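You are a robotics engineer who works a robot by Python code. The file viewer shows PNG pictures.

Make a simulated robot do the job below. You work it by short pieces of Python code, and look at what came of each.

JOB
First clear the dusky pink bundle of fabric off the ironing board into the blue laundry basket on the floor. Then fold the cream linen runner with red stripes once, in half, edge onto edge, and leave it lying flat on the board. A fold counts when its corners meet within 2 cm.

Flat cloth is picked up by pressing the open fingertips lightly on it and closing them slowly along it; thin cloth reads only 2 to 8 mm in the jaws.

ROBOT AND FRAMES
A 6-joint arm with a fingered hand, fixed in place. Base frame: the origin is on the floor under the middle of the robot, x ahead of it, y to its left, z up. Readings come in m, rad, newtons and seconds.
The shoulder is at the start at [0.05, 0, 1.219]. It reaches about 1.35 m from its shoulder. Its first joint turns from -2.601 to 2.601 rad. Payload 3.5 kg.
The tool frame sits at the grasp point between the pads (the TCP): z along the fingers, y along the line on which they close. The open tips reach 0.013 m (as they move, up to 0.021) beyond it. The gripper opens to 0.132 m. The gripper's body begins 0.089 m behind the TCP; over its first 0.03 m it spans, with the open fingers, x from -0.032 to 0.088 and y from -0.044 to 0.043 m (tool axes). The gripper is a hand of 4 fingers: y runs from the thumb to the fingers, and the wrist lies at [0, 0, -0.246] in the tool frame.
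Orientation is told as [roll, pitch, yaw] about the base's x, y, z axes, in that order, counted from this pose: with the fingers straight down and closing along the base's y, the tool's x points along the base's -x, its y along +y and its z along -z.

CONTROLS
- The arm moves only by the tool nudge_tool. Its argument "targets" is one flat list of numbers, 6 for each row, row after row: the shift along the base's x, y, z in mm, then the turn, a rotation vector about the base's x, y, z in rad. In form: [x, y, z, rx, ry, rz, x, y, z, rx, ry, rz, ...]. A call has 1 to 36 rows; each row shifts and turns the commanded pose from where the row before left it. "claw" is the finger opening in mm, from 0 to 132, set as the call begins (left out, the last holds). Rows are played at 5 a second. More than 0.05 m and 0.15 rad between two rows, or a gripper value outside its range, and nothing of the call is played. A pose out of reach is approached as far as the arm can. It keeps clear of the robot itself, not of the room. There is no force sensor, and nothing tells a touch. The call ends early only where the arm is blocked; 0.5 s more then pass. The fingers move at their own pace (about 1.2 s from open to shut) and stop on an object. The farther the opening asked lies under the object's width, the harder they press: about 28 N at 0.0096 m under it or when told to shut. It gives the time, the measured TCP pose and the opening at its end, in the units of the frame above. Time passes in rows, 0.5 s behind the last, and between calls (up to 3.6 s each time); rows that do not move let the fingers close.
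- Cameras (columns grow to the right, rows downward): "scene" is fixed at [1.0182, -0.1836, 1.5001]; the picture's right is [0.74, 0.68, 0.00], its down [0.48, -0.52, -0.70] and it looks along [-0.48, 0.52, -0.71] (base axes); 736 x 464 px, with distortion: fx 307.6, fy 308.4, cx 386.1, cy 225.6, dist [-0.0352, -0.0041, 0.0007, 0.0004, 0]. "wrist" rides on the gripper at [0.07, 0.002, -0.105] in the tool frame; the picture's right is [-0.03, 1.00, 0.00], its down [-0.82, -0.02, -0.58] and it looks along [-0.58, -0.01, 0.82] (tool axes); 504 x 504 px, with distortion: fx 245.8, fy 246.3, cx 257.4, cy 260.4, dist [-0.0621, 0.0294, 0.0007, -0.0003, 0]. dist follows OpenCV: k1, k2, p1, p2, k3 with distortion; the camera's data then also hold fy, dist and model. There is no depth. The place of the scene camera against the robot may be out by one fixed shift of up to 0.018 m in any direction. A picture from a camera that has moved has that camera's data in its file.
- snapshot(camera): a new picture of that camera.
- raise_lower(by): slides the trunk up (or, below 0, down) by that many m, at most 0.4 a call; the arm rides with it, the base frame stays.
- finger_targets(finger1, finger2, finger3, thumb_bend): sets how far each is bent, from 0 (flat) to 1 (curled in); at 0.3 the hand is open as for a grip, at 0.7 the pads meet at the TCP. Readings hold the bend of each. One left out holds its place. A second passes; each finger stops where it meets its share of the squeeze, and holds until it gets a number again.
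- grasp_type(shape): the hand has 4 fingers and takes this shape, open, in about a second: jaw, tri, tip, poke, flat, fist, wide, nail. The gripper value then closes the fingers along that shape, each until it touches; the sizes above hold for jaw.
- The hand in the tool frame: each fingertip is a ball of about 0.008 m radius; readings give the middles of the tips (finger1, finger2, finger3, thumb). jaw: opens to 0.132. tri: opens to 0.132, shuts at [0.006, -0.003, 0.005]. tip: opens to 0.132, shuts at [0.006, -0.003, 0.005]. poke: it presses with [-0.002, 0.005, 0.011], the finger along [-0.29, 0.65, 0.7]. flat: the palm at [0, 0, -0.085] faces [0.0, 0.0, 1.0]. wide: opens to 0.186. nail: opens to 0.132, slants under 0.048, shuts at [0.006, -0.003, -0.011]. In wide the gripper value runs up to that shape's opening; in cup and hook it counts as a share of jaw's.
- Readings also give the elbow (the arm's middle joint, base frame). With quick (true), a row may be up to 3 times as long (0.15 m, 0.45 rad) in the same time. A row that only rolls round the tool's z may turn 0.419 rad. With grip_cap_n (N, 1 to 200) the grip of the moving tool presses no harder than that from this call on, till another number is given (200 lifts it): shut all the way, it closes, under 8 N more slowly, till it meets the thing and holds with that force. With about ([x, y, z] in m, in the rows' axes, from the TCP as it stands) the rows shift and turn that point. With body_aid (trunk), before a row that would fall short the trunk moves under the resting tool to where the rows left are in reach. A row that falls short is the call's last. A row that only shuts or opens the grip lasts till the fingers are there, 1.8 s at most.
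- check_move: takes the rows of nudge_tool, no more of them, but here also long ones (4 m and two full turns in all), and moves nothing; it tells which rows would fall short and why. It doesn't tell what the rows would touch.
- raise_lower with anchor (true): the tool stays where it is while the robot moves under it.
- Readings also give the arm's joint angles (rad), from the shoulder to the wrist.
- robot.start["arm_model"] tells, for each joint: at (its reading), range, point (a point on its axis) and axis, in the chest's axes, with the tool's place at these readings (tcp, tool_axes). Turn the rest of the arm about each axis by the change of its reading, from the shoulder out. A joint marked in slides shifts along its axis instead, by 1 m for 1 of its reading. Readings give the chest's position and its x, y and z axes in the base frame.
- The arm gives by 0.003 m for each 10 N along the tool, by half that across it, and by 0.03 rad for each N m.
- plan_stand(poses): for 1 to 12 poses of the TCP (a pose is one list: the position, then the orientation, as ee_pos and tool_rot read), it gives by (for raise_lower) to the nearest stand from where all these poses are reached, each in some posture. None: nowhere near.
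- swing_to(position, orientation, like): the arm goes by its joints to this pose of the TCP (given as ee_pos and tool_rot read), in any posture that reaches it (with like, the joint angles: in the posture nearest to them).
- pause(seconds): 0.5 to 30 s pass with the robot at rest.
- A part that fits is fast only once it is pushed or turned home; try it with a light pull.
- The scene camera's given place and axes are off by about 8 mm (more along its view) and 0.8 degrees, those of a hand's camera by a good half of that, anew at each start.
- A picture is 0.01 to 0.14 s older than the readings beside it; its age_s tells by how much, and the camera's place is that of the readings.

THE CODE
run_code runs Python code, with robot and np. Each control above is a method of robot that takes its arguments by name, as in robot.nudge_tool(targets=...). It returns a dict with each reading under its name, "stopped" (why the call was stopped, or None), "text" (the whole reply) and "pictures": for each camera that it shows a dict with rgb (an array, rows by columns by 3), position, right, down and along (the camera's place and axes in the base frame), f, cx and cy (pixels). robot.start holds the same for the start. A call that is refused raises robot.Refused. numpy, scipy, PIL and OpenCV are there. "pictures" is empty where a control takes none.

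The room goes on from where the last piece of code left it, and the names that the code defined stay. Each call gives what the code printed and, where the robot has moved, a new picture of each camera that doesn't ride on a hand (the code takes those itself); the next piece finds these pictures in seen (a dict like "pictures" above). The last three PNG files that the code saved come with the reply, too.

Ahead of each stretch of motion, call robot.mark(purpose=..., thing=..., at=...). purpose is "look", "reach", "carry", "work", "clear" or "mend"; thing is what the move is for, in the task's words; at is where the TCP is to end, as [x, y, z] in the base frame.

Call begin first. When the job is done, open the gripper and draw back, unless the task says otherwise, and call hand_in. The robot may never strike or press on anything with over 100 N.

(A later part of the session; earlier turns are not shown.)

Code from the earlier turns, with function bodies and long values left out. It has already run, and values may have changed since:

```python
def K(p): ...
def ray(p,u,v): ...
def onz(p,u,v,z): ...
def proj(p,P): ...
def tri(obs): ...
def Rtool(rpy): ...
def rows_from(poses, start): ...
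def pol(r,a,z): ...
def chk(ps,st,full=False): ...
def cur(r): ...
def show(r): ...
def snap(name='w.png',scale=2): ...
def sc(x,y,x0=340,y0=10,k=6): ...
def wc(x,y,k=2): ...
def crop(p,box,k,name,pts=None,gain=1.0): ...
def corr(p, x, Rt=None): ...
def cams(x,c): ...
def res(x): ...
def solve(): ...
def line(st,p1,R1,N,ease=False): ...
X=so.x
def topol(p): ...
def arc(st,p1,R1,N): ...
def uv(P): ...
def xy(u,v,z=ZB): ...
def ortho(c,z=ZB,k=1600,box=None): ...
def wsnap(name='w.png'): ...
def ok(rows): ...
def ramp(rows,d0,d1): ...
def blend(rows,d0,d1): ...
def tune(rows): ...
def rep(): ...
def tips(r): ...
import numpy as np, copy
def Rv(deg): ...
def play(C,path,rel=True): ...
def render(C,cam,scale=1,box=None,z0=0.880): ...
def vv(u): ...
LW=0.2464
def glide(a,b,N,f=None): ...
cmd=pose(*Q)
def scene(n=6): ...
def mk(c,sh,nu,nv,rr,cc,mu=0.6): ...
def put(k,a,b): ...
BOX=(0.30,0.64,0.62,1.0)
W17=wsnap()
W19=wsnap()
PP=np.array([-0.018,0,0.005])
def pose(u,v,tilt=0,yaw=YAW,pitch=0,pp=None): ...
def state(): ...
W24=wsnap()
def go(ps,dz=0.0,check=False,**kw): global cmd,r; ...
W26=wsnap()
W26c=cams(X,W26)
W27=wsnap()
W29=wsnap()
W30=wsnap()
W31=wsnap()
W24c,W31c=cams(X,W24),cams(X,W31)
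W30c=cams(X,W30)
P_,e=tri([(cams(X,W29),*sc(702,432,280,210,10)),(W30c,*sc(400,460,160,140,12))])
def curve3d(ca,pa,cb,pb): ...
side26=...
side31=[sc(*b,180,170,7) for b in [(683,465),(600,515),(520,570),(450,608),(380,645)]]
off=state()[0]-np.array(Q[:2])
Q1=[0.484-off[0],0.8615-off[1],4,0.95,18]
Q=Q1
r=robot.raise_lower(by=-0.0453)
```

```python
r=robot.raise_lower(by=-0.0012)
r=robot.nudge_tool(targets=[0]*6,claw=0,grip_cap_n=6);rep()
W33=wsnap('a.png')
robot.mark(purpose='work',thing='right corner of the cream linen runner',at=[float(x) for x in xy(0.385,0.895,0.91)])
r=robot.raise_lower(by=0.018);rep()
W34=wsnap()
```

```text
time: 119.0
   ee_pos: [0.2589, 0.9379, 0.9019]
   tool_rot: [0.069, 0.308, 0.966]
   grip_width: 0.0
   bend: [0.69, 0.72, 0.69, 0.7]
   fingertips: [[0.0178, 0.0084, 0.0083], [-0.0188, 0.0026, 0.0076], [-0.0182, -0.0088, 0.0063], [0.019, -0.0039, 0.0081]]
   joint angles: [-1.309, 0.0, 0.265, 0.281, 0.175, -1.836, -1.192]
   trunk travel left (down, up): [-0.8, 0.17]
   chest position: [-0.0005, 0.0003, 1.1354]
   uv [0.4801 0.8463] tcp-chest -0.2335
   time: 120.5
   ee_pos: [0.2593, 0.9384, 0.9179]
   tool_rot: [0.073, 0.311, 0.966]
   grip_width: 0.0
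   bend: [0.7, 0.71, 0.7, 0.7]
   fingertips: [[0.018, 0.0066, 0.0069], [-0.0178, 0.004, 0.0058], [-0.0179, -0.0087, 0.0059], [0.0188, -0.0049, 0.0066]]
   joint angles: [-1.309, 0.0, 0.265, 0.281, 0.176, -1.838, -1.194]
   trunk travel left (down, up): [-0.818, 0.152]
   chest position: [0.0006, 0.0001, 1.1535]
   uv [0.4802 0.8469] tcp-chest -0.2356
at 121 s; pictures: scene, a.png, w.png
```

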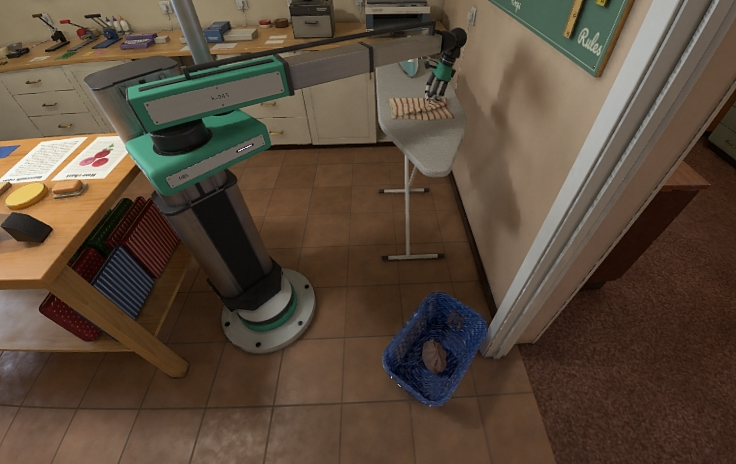

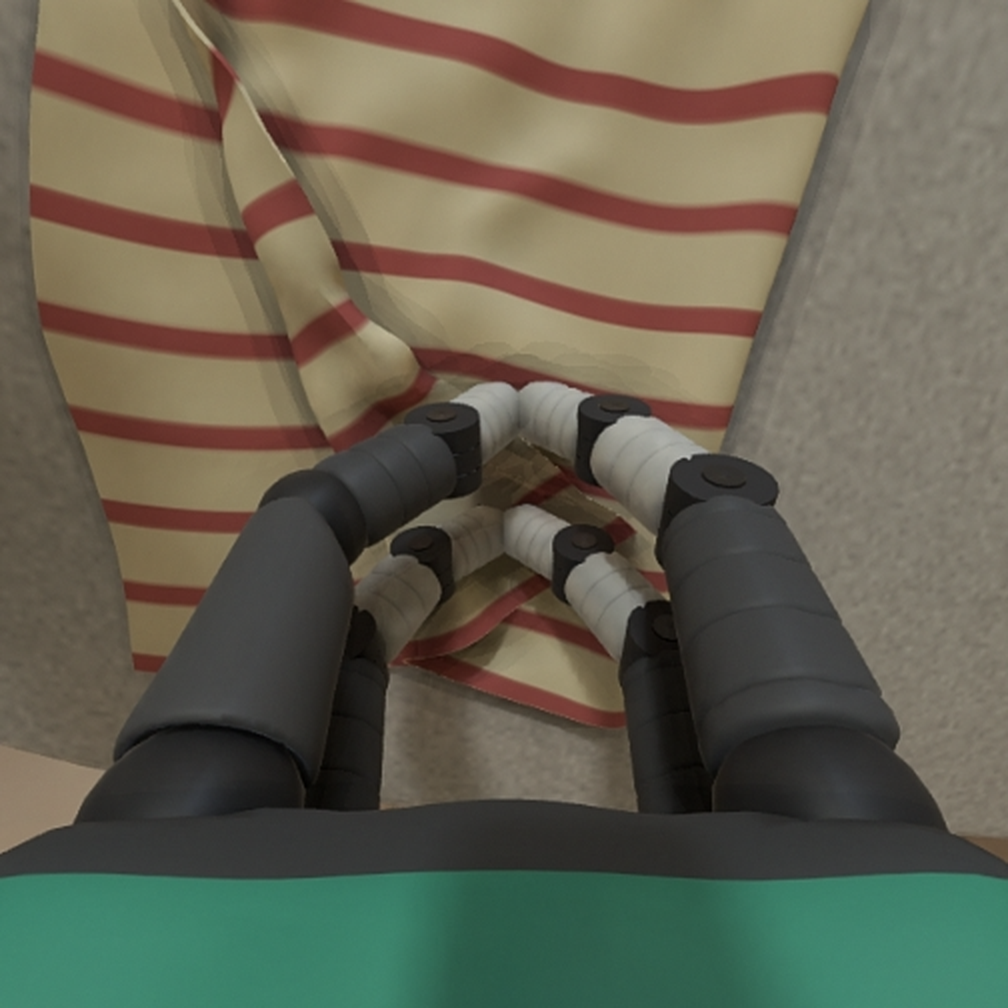

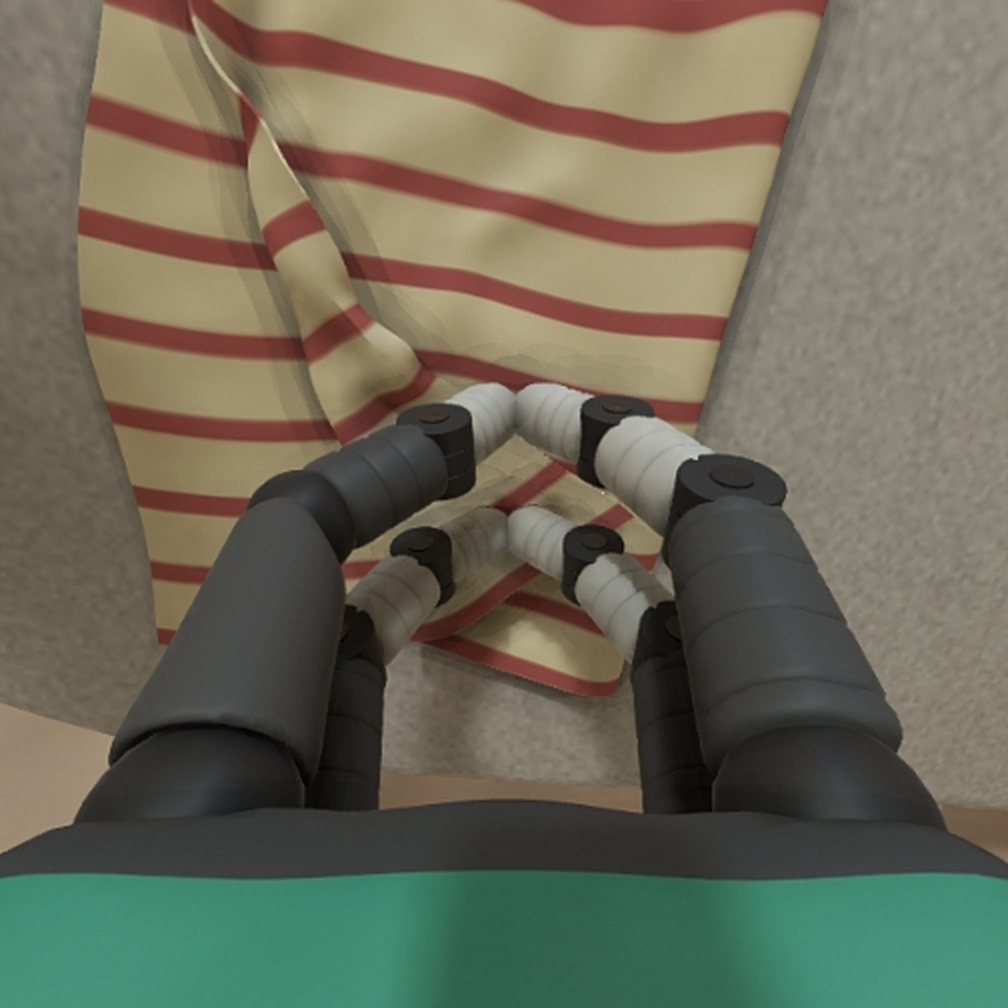

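```python
W34c=cams(X,W34)
ortho(W34c,z=0.888,k=4000,box=(0.34,0.57,0.72,0.98)).save('b.png')
print([(uv(t),round(t[2],4)) for t in tips(r)])
Sb=scene();crop(Sb,(384,68,460,126),15,'a.png',None,1.3)
```

```text
[(array([0.4837, 0.8268]), np.float64(0.9173)), (array([0.4873, 0.8611]), np.float64(0.9072)), (array([0.4748, 0.8632]), np.float64(0.9062)), (array([0.4723, 0.828 ]), np.float64(0.917))]
at 125 s; pictures: b.png, a.png
```

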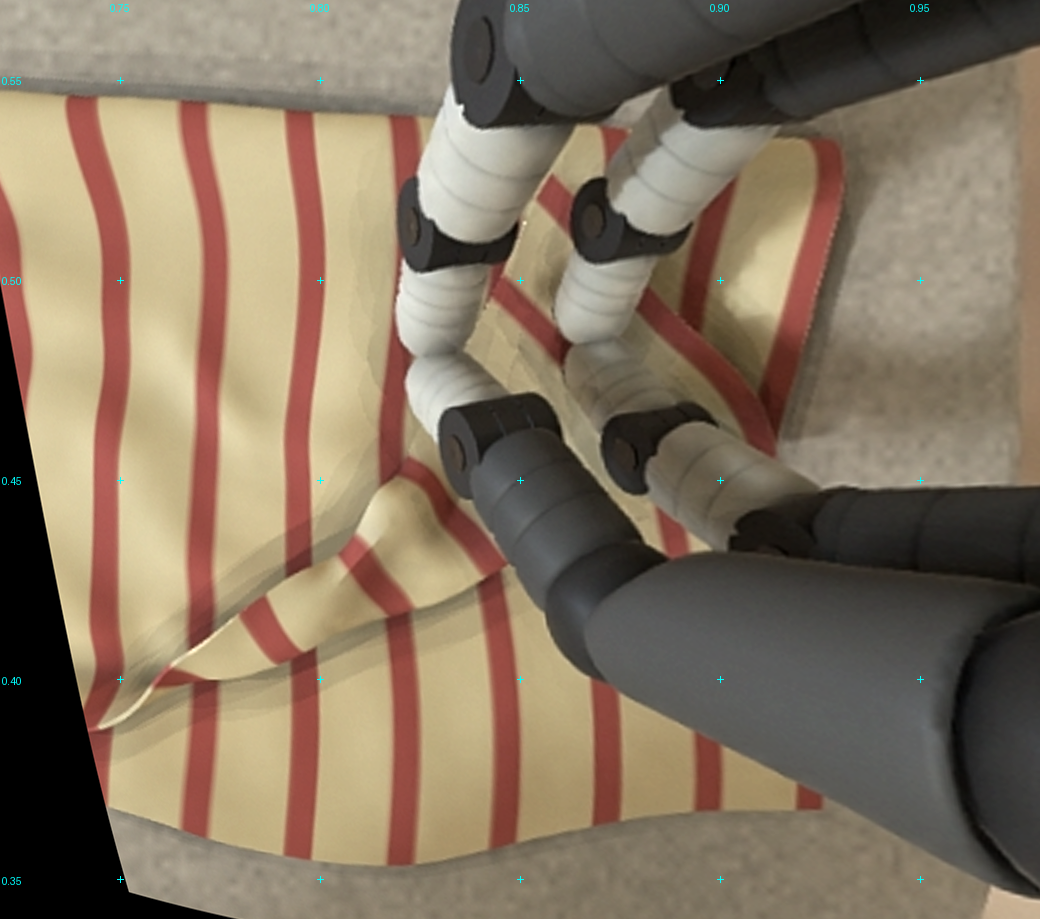

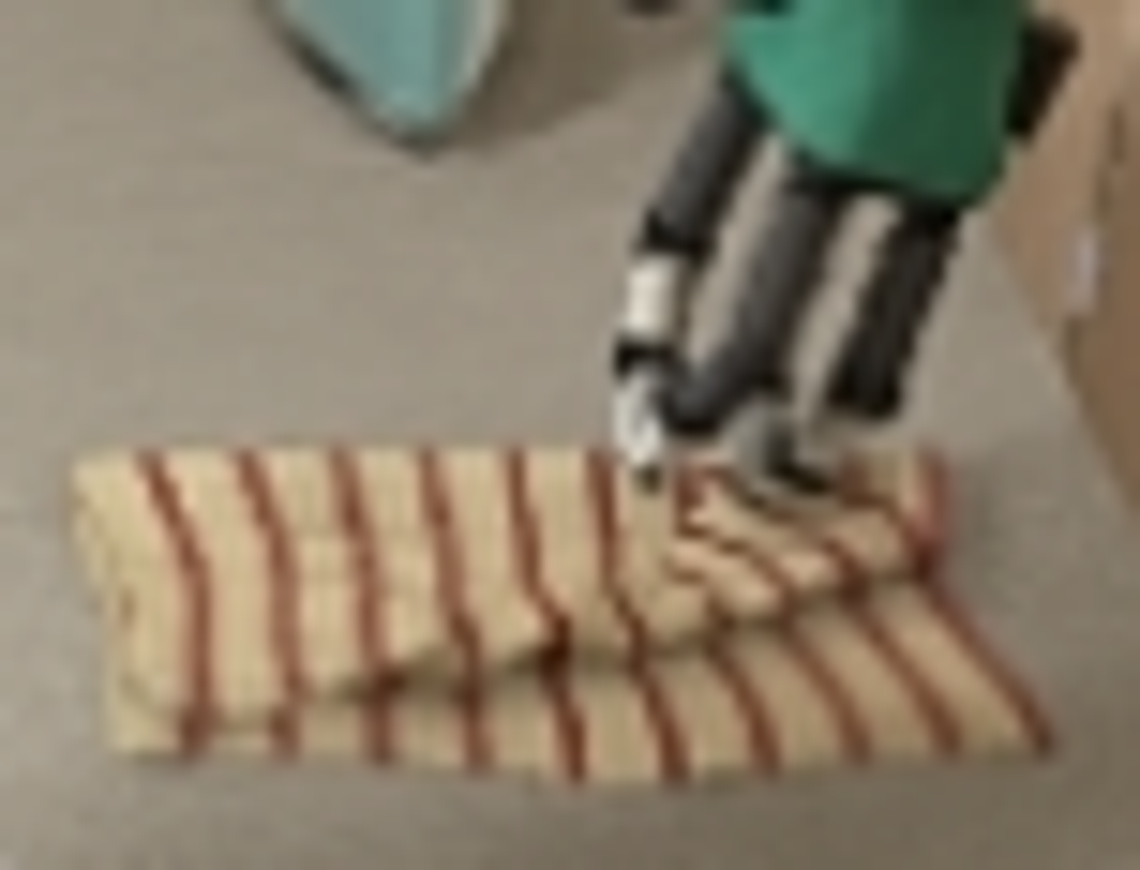

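```python
F2=np.array([-0.018,0.038,0.005])
def rebase(pp):
    global PP,Q
    PP=pp;Q=list(uv(cmd[0]+cmd[1]@PP))+list(Q[2:])
def ztip(Qx,travel):
    P,R=pose(*Qx);return travel+0.0885+LW+(P+R@PP)[2]
def travel(): return -r['trunk travel left (down, up)'][0]
rebase(F2)
robot.mark(purpose='mend',thing='right corner of the cream linen runner',at=[float(x) for x in xy(0.37,0.89,0.902)])
off=np.array([0.001,0.001])
Q1=[0.496-off[0],0.863-off[1],-3,1.135,18]
go(glide(Q,Q1,3),claw=60,grip_cap_n=200);Q=Q1
print(ztip(Q,travel()),tips(r)[1][2])
zz=(ztip(Q,travel())+tips(r)[1][2])/2
r=robot.raise_lower(by=float(0.8903-zz));print([(uv(t),round(t[2],4)) for t in tips(r)])
W35=wsnap('a.png')
Q1=[Q[0]-0.042,Q[1]+0.015]+Q[2:]
go(glide(Q,Q1,4));Q=Q1;print([(uv(t),round(t[2],4)) for t in tips(r)])
W36=wsnap()
ortho(cams(X,W36),z=0.886,k=4000,box=(0.33,0.57,0.72,0.98)).save('b.png')
```

```text
time: 126.1
   ee_pos: [0.2861, 0.9314, 0.918]
   tool_rot: [-0.055, 0.313, 1.11]
   grip_width: 0.0597
   bend: [0.52, 0.52, 0.52, 0.52]
   fingertips: [[0.018, 0.0382, 0.0051], [-0.0183, 0.0377, 0.0048], [-0.0179, -0.0381, 0.005], [0.0184, -0.0379, 0.0051]]
   joint angles: [-1.319, 0.0, 0.271, 0.286, 0.009, -1.887, -1.368]
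   trunk travel left (down, up): [-0.818, 0.152]
   chest position: [0.0007, 0.0001, 1.1535]
   uv [0.4563 0.8609] tcp-chest -0.2355
0.9065886147357036 0.905833524129404
[(array([0.4862, 0.8309]), np.float64(0.9012)), (array([0.4968, 0.8639]), np.float64(0.8904)), (array([0.4253, 0.8888]), np.float64(0.8942)), (array([0.4144, 0.856 ]), np.float64(0.9052))]
   time: 127.9
   ee_pos: [0.3264, 0.9123, 0.9028]
   tool_rot: [-0.052, 0.31, 1.11]
   grip_width: 0.0601
   bend: [0.52, 0.51, 0.52, 0.52]
   fingertips: [[0.018, 0.0382, 0.0051], [-0.0179, 0.0382, 0.0047], [-0.0179, -0.0381, 0.005], [0.0184, -0.0379, 0.0051]]
   joint angles: [-1.278, 0.0, 0.267, 0.283, -0.002, -1.887, -1.414]
   trunk travel left (down, up): [-0.802, 0.168]
   chest position: [-0.0003, -0.0008, 1.1377]
   uv [0.4143 0.8759] tcp-chest -0.2349
[(array([0.444 , 0.8455]), np.float64(0.9015)), (array([0.455, 0.878]), np.float64(0.891)), (array([0.3831, 0.9034]), np.float64(0.8945)), (array([0.3723, 0.8705]), np.float64(0.9054))]
at 128 s; pictures: scene, a.png, w.png, b.png
```

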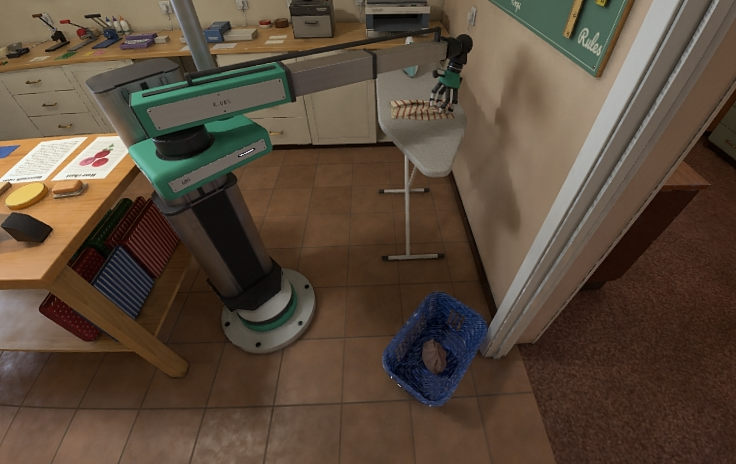

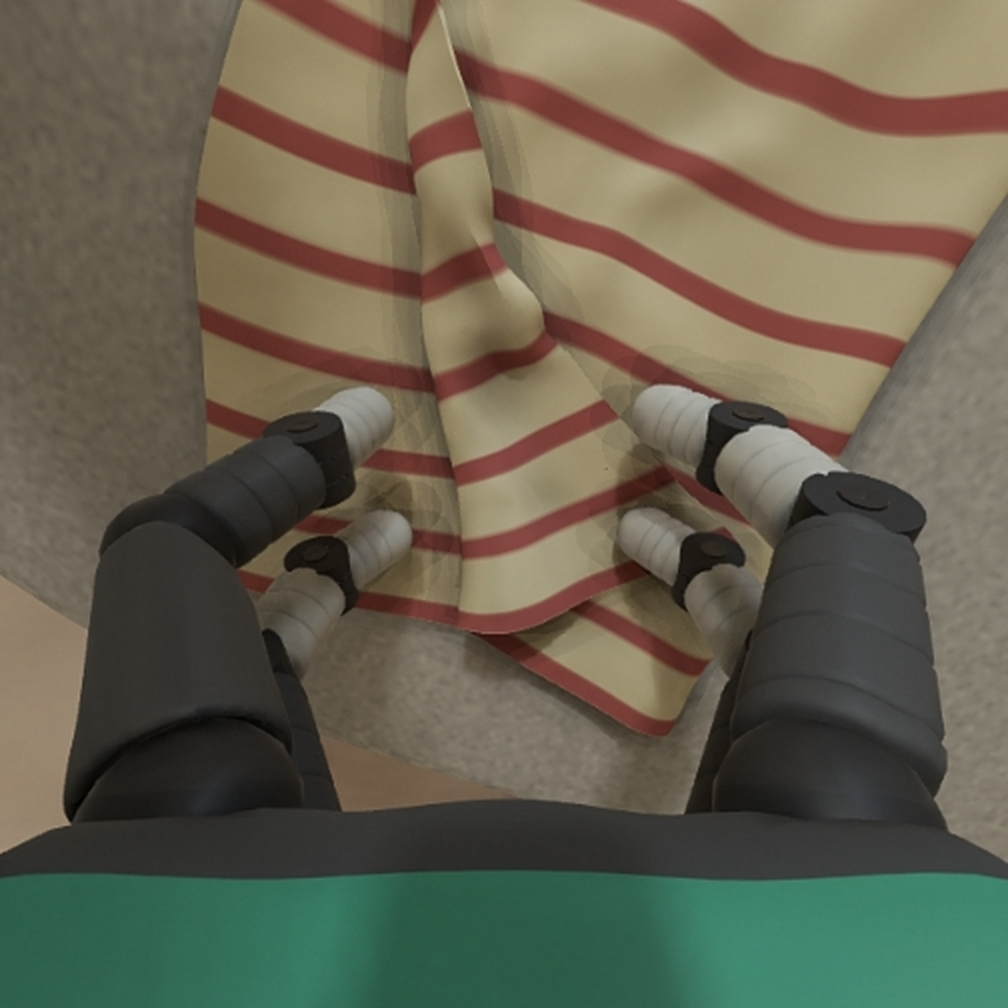

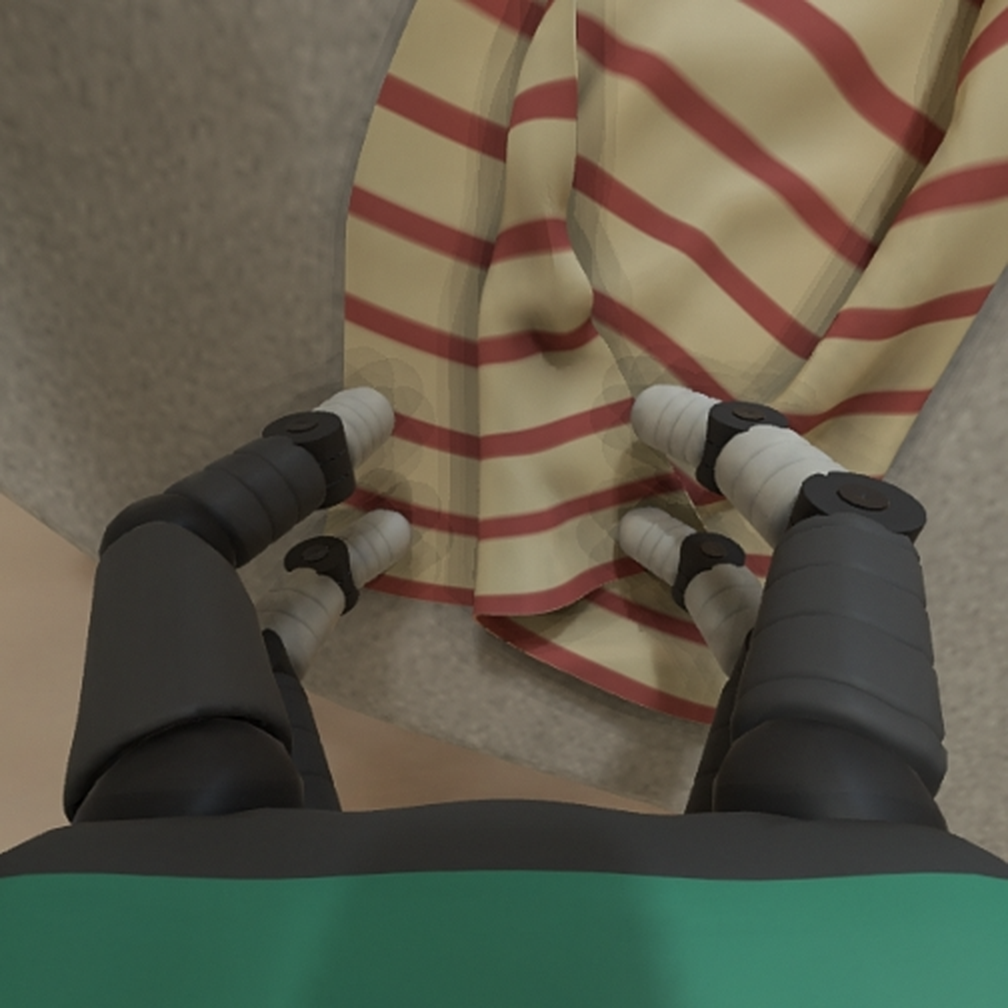

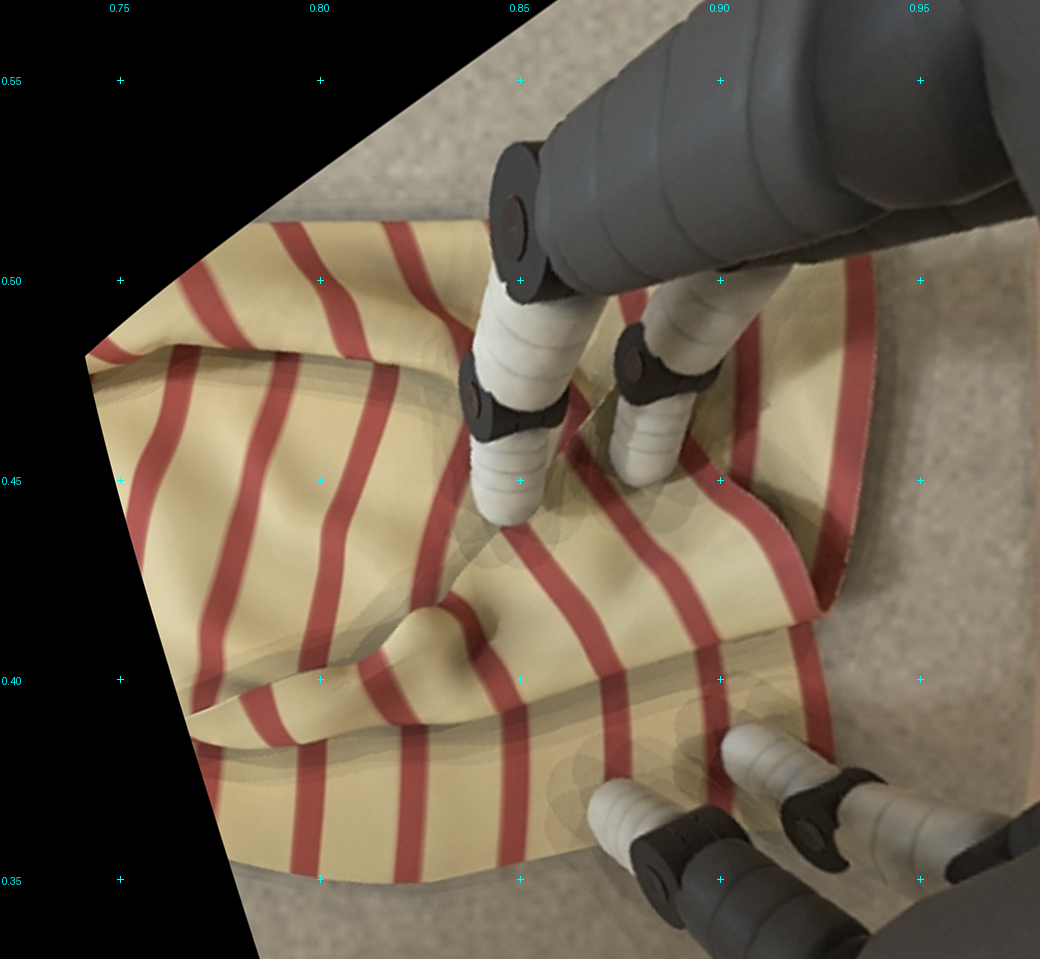

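```python
Sb=scene();crop(Sb,(384,68,460,126),15,'a.png',None,1.3)
ortho(Sb,z=0.884,k=2600,box=BOX).save('b.png')
ortho(cams(X,W35),z=0.886,k=4000,box=(0.33,0.57,0.72,0.98)).save('c.png')
```

```text
at 128 s; pictures: a.png, b.png, c.png
```

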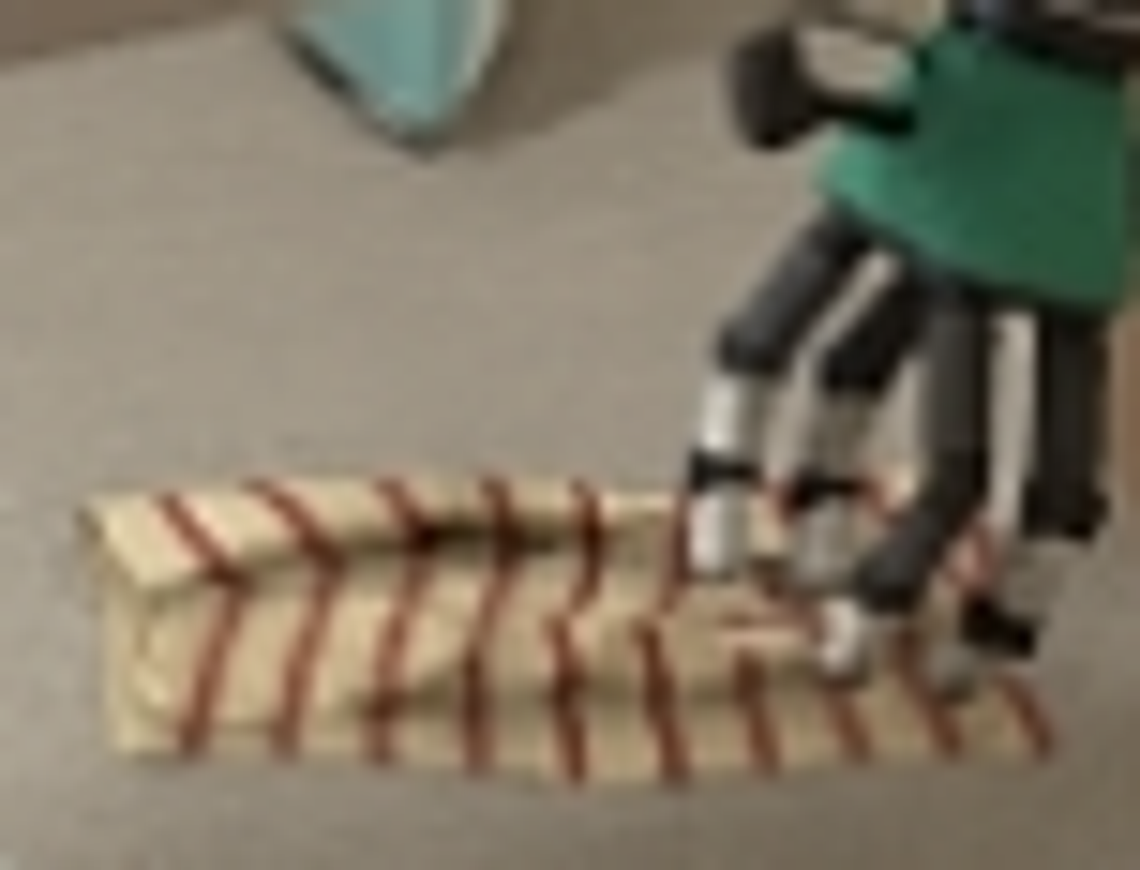

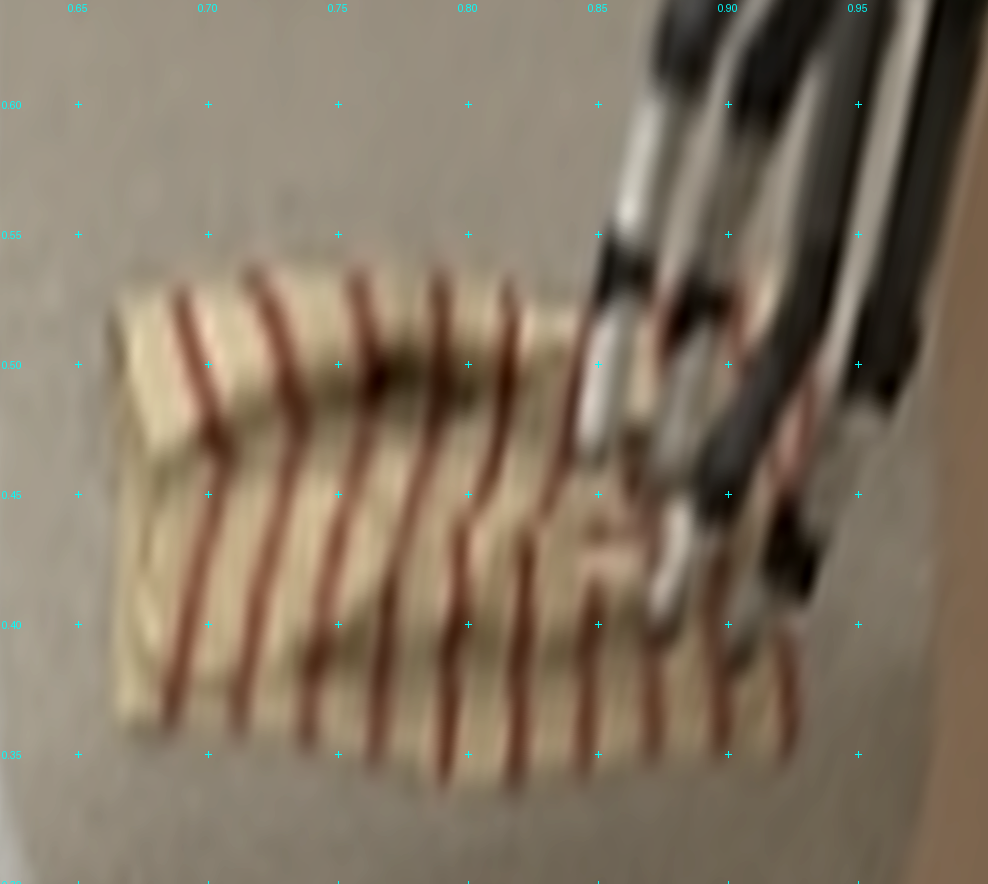

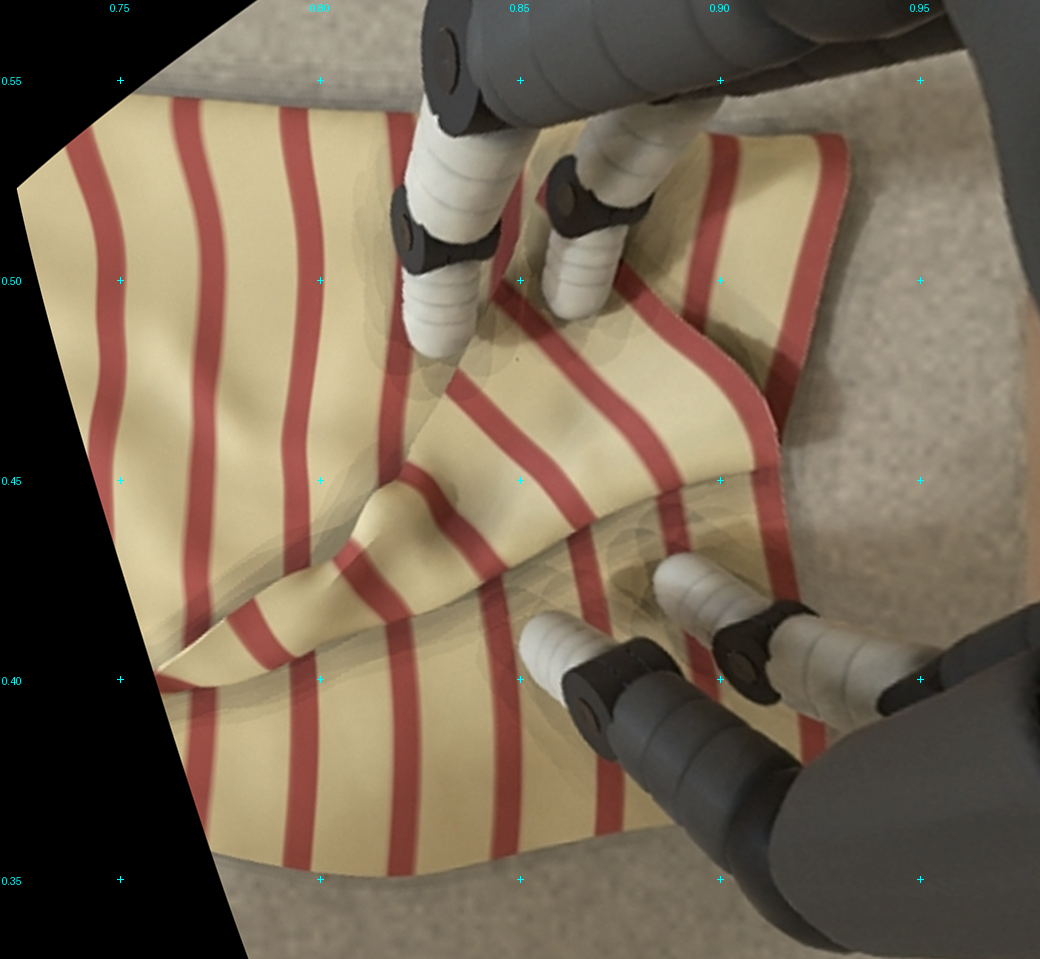

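```python
robot.mark(purpose='mend',thing='ruck in the cream linen runner',at=[float(x) for x in xy(0.46,0.86,0.902)])
Q1=[Q[0]+0.046,Q[1]-0.015]+Q[2:]
go(glide(Q,Q1,5));Q=Q1;print([(uv(t),round(t[2],4)) for t in tips(r)])
W37=wsnap()
ortho(cams(X,W37),z=0.886,k=4000,box=(0.33,0.57,0.72,0.98)).save('b.png')
Sb=scene();crop(Sb,(384,68,460,126),15,'a.png',None,1.3)
```

```text
time: 129.4
   ee_pos: [0.2837, 0.9352, 0.9017]
   tool_rot: [-0.053, 0.311, 1.117]
   grip_width: 0.0598
   bend: [0.52, 0.52, 0.52, 0.52]
   fingertips: [[0.018, 0.0382, 0.0051], [-0.0187, 0.0384, 0.0046], [-0.0179, -0.0381, 0.005], [0.0184, -0.0379, 0.0051]]
   joint angles: [-1.325, 0.0, 0.272, 0.288, 0.01, -1.887, -1.372]
   trunk travel left (down, up): [-0.802, 0.168]
   chest position: [-0.0001, -0.0009, 1.1377]
   uv [0.4607 0.8619] tcp-chest -0.236
[(array([0.4902, 0.8313]), np.float64(0.9004)), (array([0.5018, 0.8644]), np.float64(0.8897)), (array([0.4297, 0.8896]), np.float64(0.8934)), (array([0.4186, 0.8568]), np.float64(0.9044))]
at 130 s; pictures: scene, w.png, b.png, a.png
```

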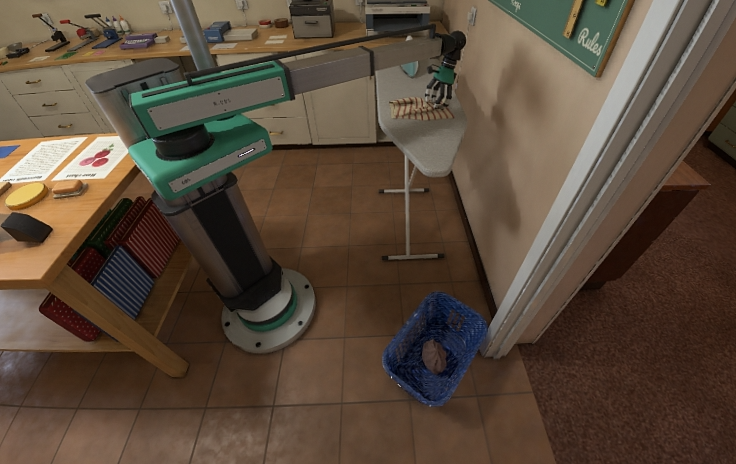

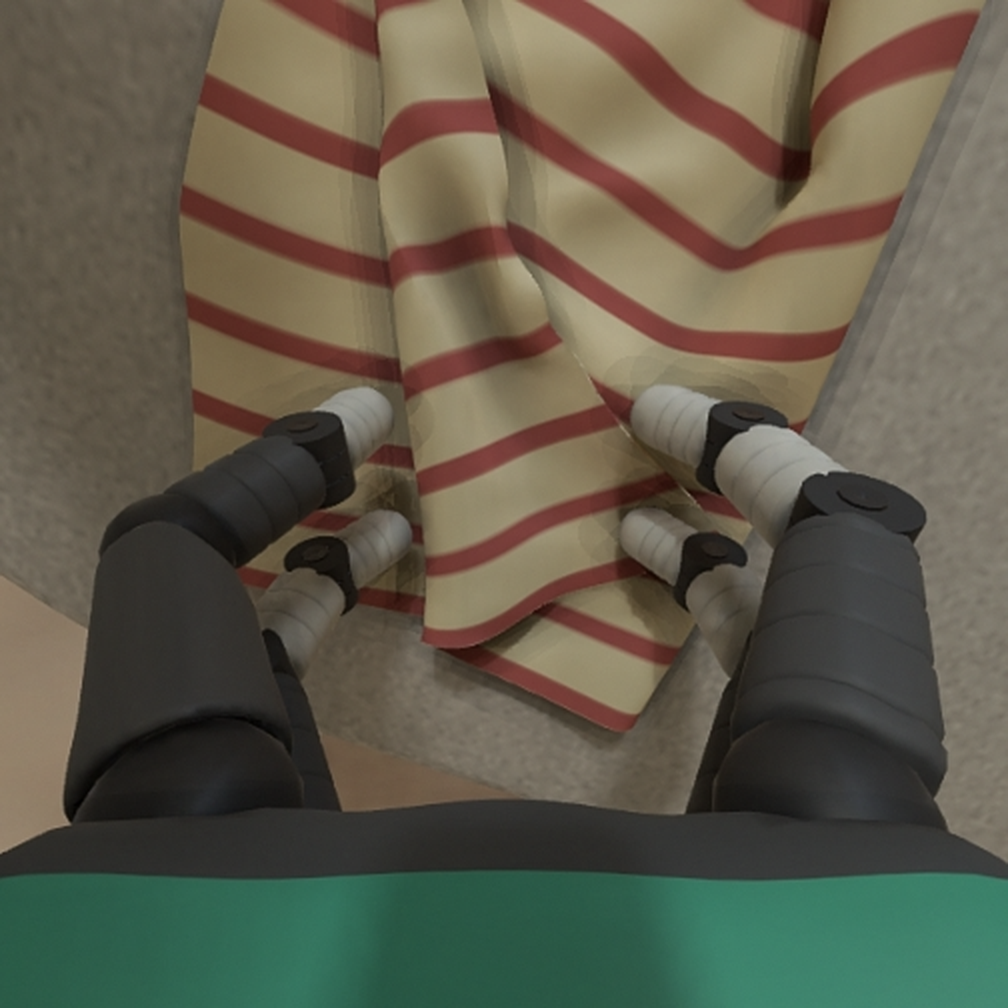

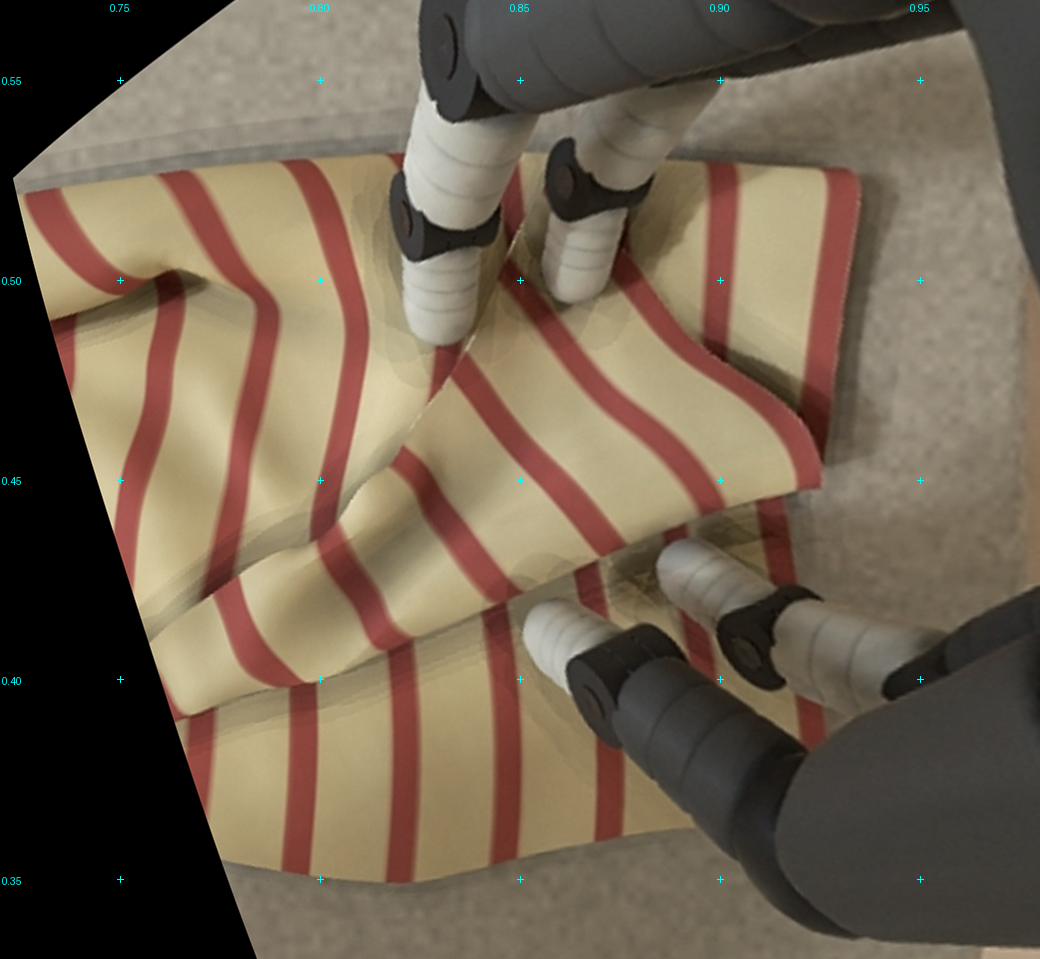

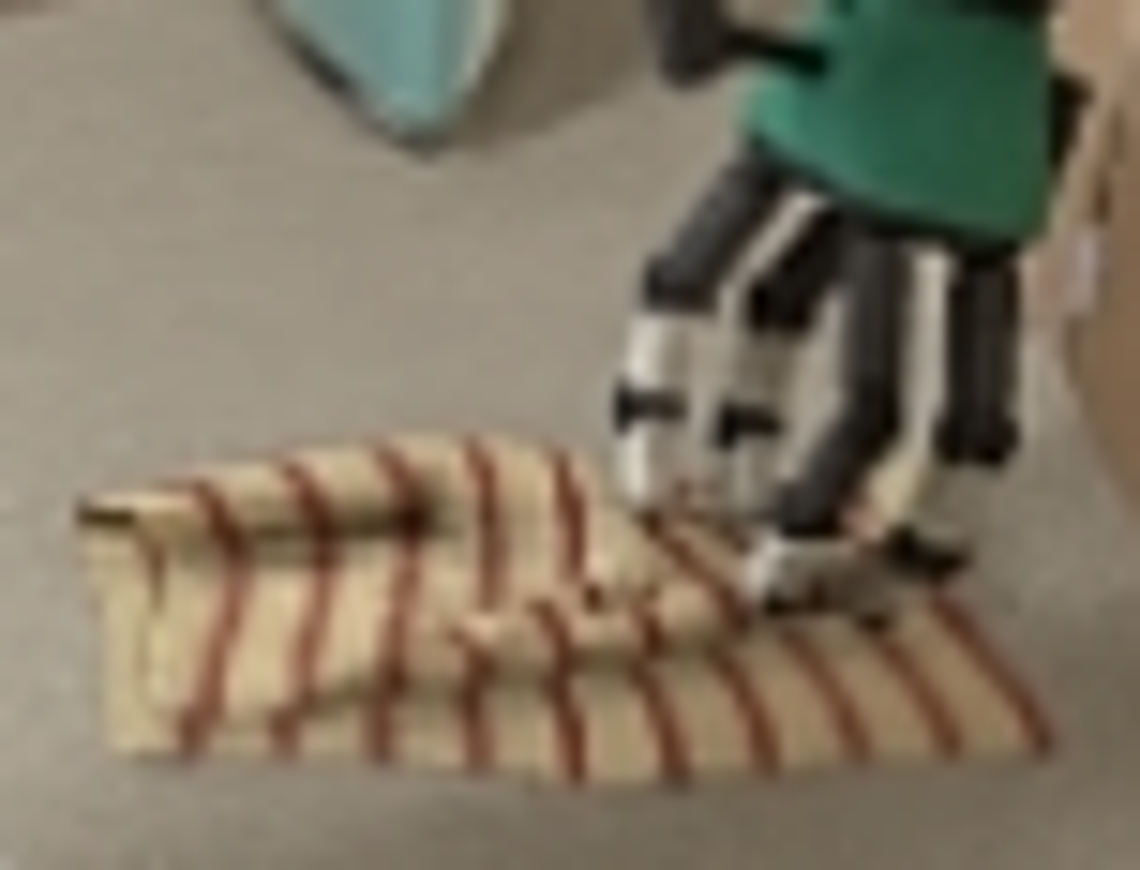

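```python
r=robot.raise_lower(by=0.05)
rebase(np.array([0,-0.053,0.005]))
Q1=[0.445,0.74,0,0.785,0]
go(glide(Q,Q1,7),claw=90);Q=Q1;print([(uv(t),round(t[2],4)) for t in tips(r)])
W38=wsnap()
ortho(cams(X,W38),z=0.886,k=2600,box=BOX).save('b.png')
Sb=scene();crop(Sb,(384,68,460,126),15,'a.png',None,1.3)
```

```text
time: 133.1
   ee_pos: [0.1695, 0.8781, 0.9411]
   tool_rot: [0.0, 0.0, 0.783]
   grip_width: 0.0898
   bend: [0.43, 0.43, 0.43, 0.43]
   fingertips: [[0.0182, 0.0534, 0.0051], [-0.0188, 0.0537, 0.0051], [-0.0183, -0.053, 0.0053], [0.0178, -0.053, 0.0041]]
   joint angles: [-1.435, 0.0, 0.195, 0.211, 0.0, -1.571, -0.918]
   trunk travel left (down, up): [-0.852, 0.118]
   chest position: [-0.0004, 0.0011, 1.188]
   uv [0.5011 0.7408] tcp-chest -0.2469
[(array([0.5545, 0.7227]), np.float64(0.936)), (array([0.5547, 0.7597]), np.float64(0.936)), (array([0.448 , 0.7589]), np.float64(0.9358)), (array([0.4481, 0.7228]), np.float64(0.937))]
at 133 s; pictures: scene, w.png, b.png, a.png
```

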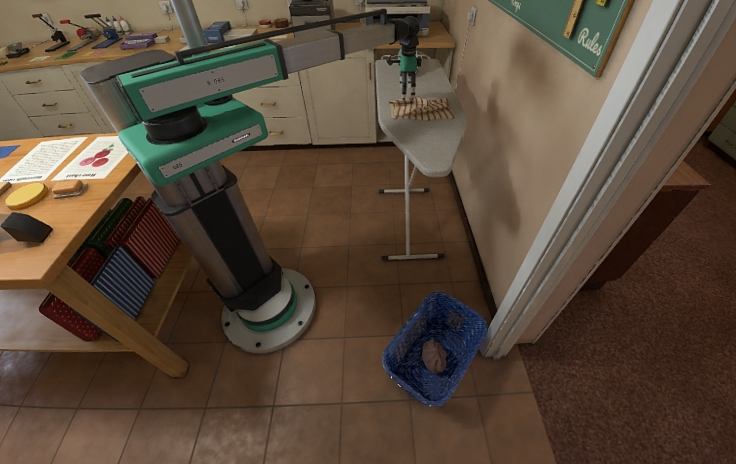

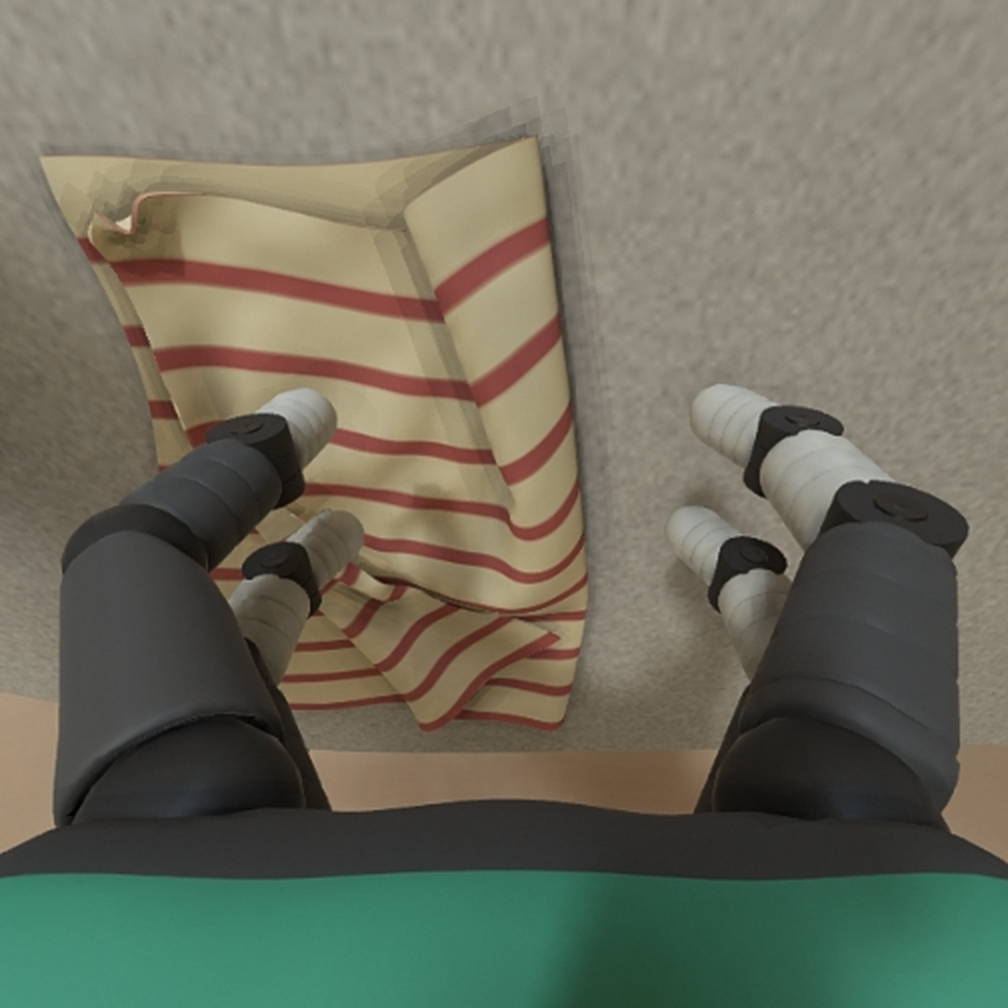

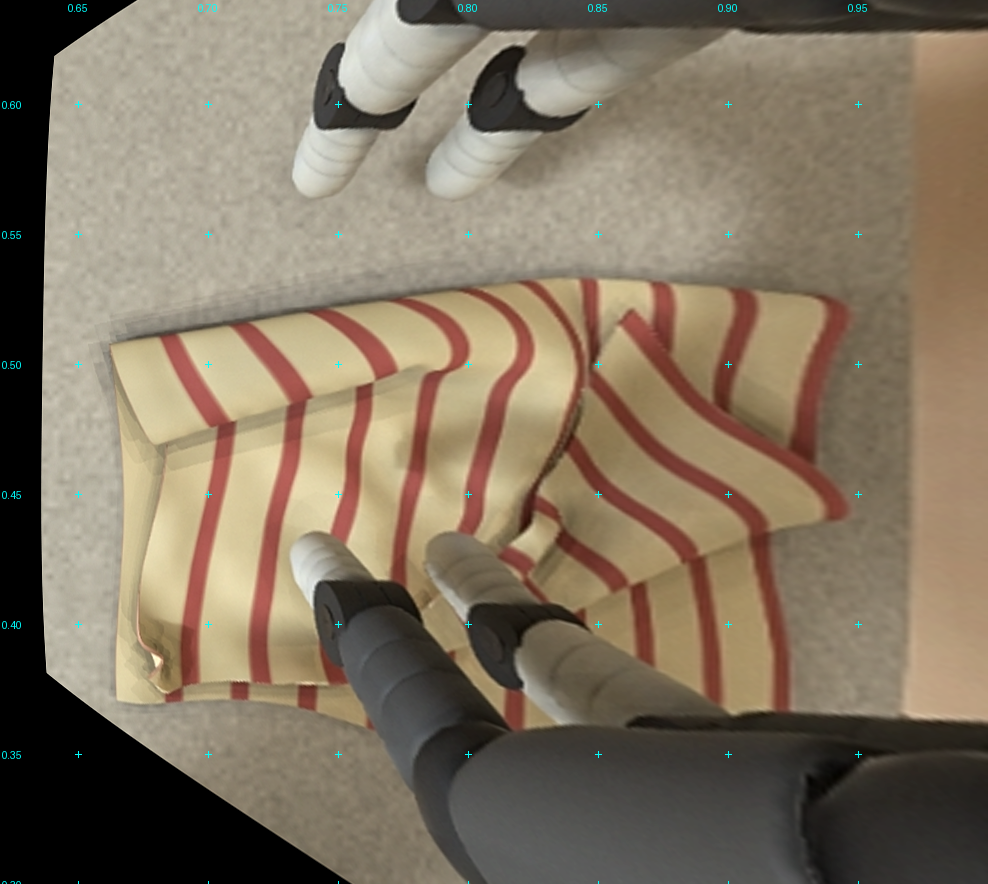

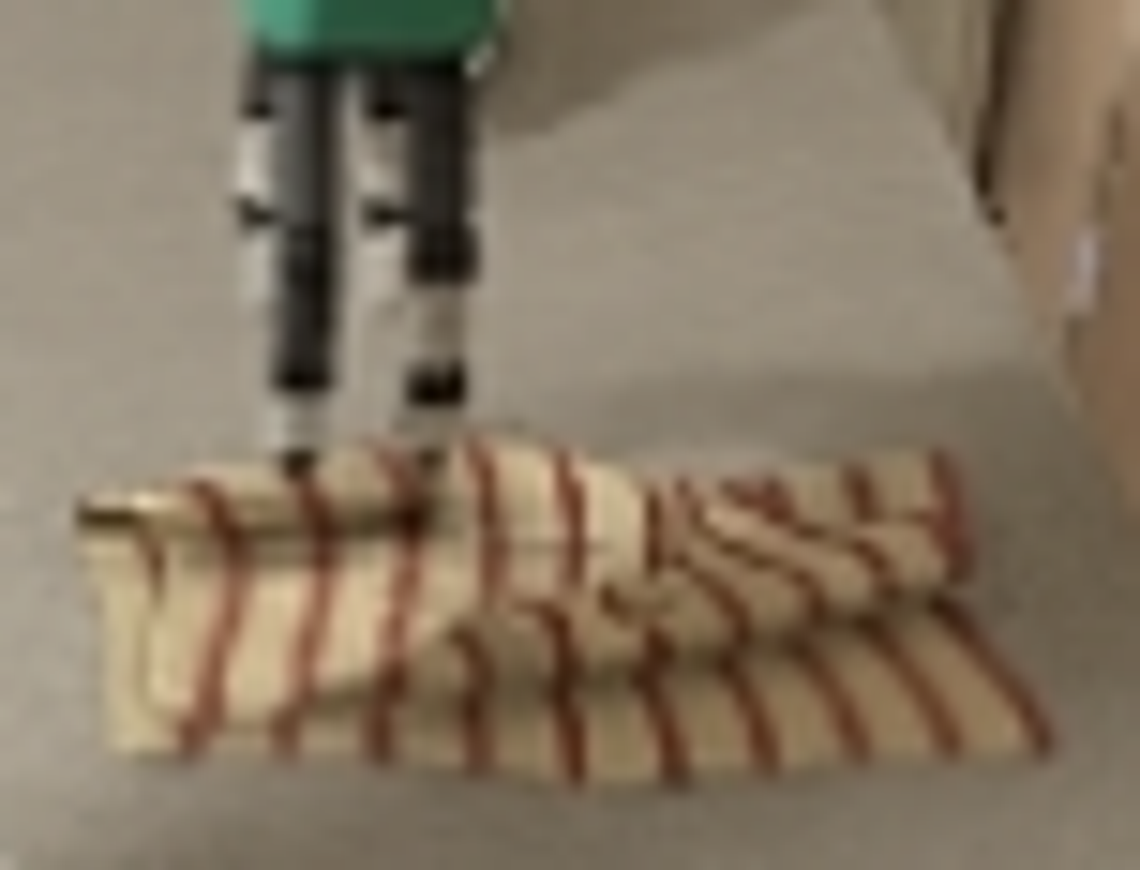

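```python
off=state()[0]-np.array(Q[:2]);print(off)
robot.mark(purpose='mend',thing='rolled fold edge of the cream linen runner',at=[float(x) for x in xy(0.58,0.69,0.899)])
Q1=[0.458-off[0],0.711-off[1],0,0.95,0]
go(glide(Q,Q1,2));Q=Q1
zz=(ztip(Q,travel())+tips(r)[2:,2].mean())/2
r=robot.raise_lower(by=float(0.8938-zz));print([(uv(t),round(t[2],4)) for t in tips(r)])
Q1=[Q[0]+0.048,Q[1]-0.008]+Q[2:]
go(glide(Q,Q1,5));Q=Q1;print([(uv(t),round(t[2],4)) for t in tips(r)])
W39=wsnap()
ortho(cams(X,W39),z=0.886,k=2600,box=BOX).save('b.png')
Sb=scene();crop(Sb,(384,68,460,126),15,'a.png',None,1.3)
```

```text
[0.0031 0.0006]
   time: 134.0
   ee_pos: [0.1369, 0.8581, 0.9404]
   tool_rot: [-0.001, -0.004, 0.948]
   grip_width: 0.0898
   bend: [0.43, 0.43, 0.43, 0.43]
   fingertips: [[0.0182, 0.0534, 0.0051], [-0.0188, 0.0537, 0.0051], [-0.0183, -0.053, 0.0053], [0.0178, -0.053, 0.0041]]
   joint angles: [-1.47, 0.0, 0.183, 0.197, -0.002, -1.567, -1.049]
   trunk travel left (down, up): [-0.852, 0.118]
   chest position: [-0.0004, 0.0011, 1.188]
   uv [0.51   0.7036] tcp-chest -0.2476
[(array([0.5576, 0.6755]), np.float64(0.8936)), (array([0.5639, 0.7119]), np.float64(0.8937)), (array([0.4585, 0.7286]), np.float64(0.8936)), (array([0.4527, 0.693 ]), np.float64(0.8947))]
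   time: 136.6
   ee_pos: [0.0974, 0.8863, 0.8999]
   tool_rot: [-0.001, -0.002, 0.947]
   grip_width: 0.0896
   bend: [0.43, 0.43, 0.43, 0.43]
   fingertips: [[0.0182, 0.0534, 0.0051], [-0.0188, 0.0537, 0.0051], [-0.0183, -0.053, 0.0053], [0.0178, -0.053, 0.0041]]
   joint angles: [-1.518, 0.0, 0.195, 0.211, -0.002, -1.569, -0.998]
   trunk travel left (down, up): [-0.81, 0.16]
   chest position: [-0.0009, 0.0001, 1.1452]
   uv [0.5578 0.6956] tcp-chest -0.2453
[(array([0.6076, 0.669 ]), np.float64(0.8947)), (array([0.6139, 0.7055]), np.float64(0.8948)), (array([0.5085, 0.7222]), np.float64(0.8947)), (array([0.5027, 0.6865]), np.float64(0.8958))]
at 137 s; pictures: scene, w.png, b.png, a.png
```

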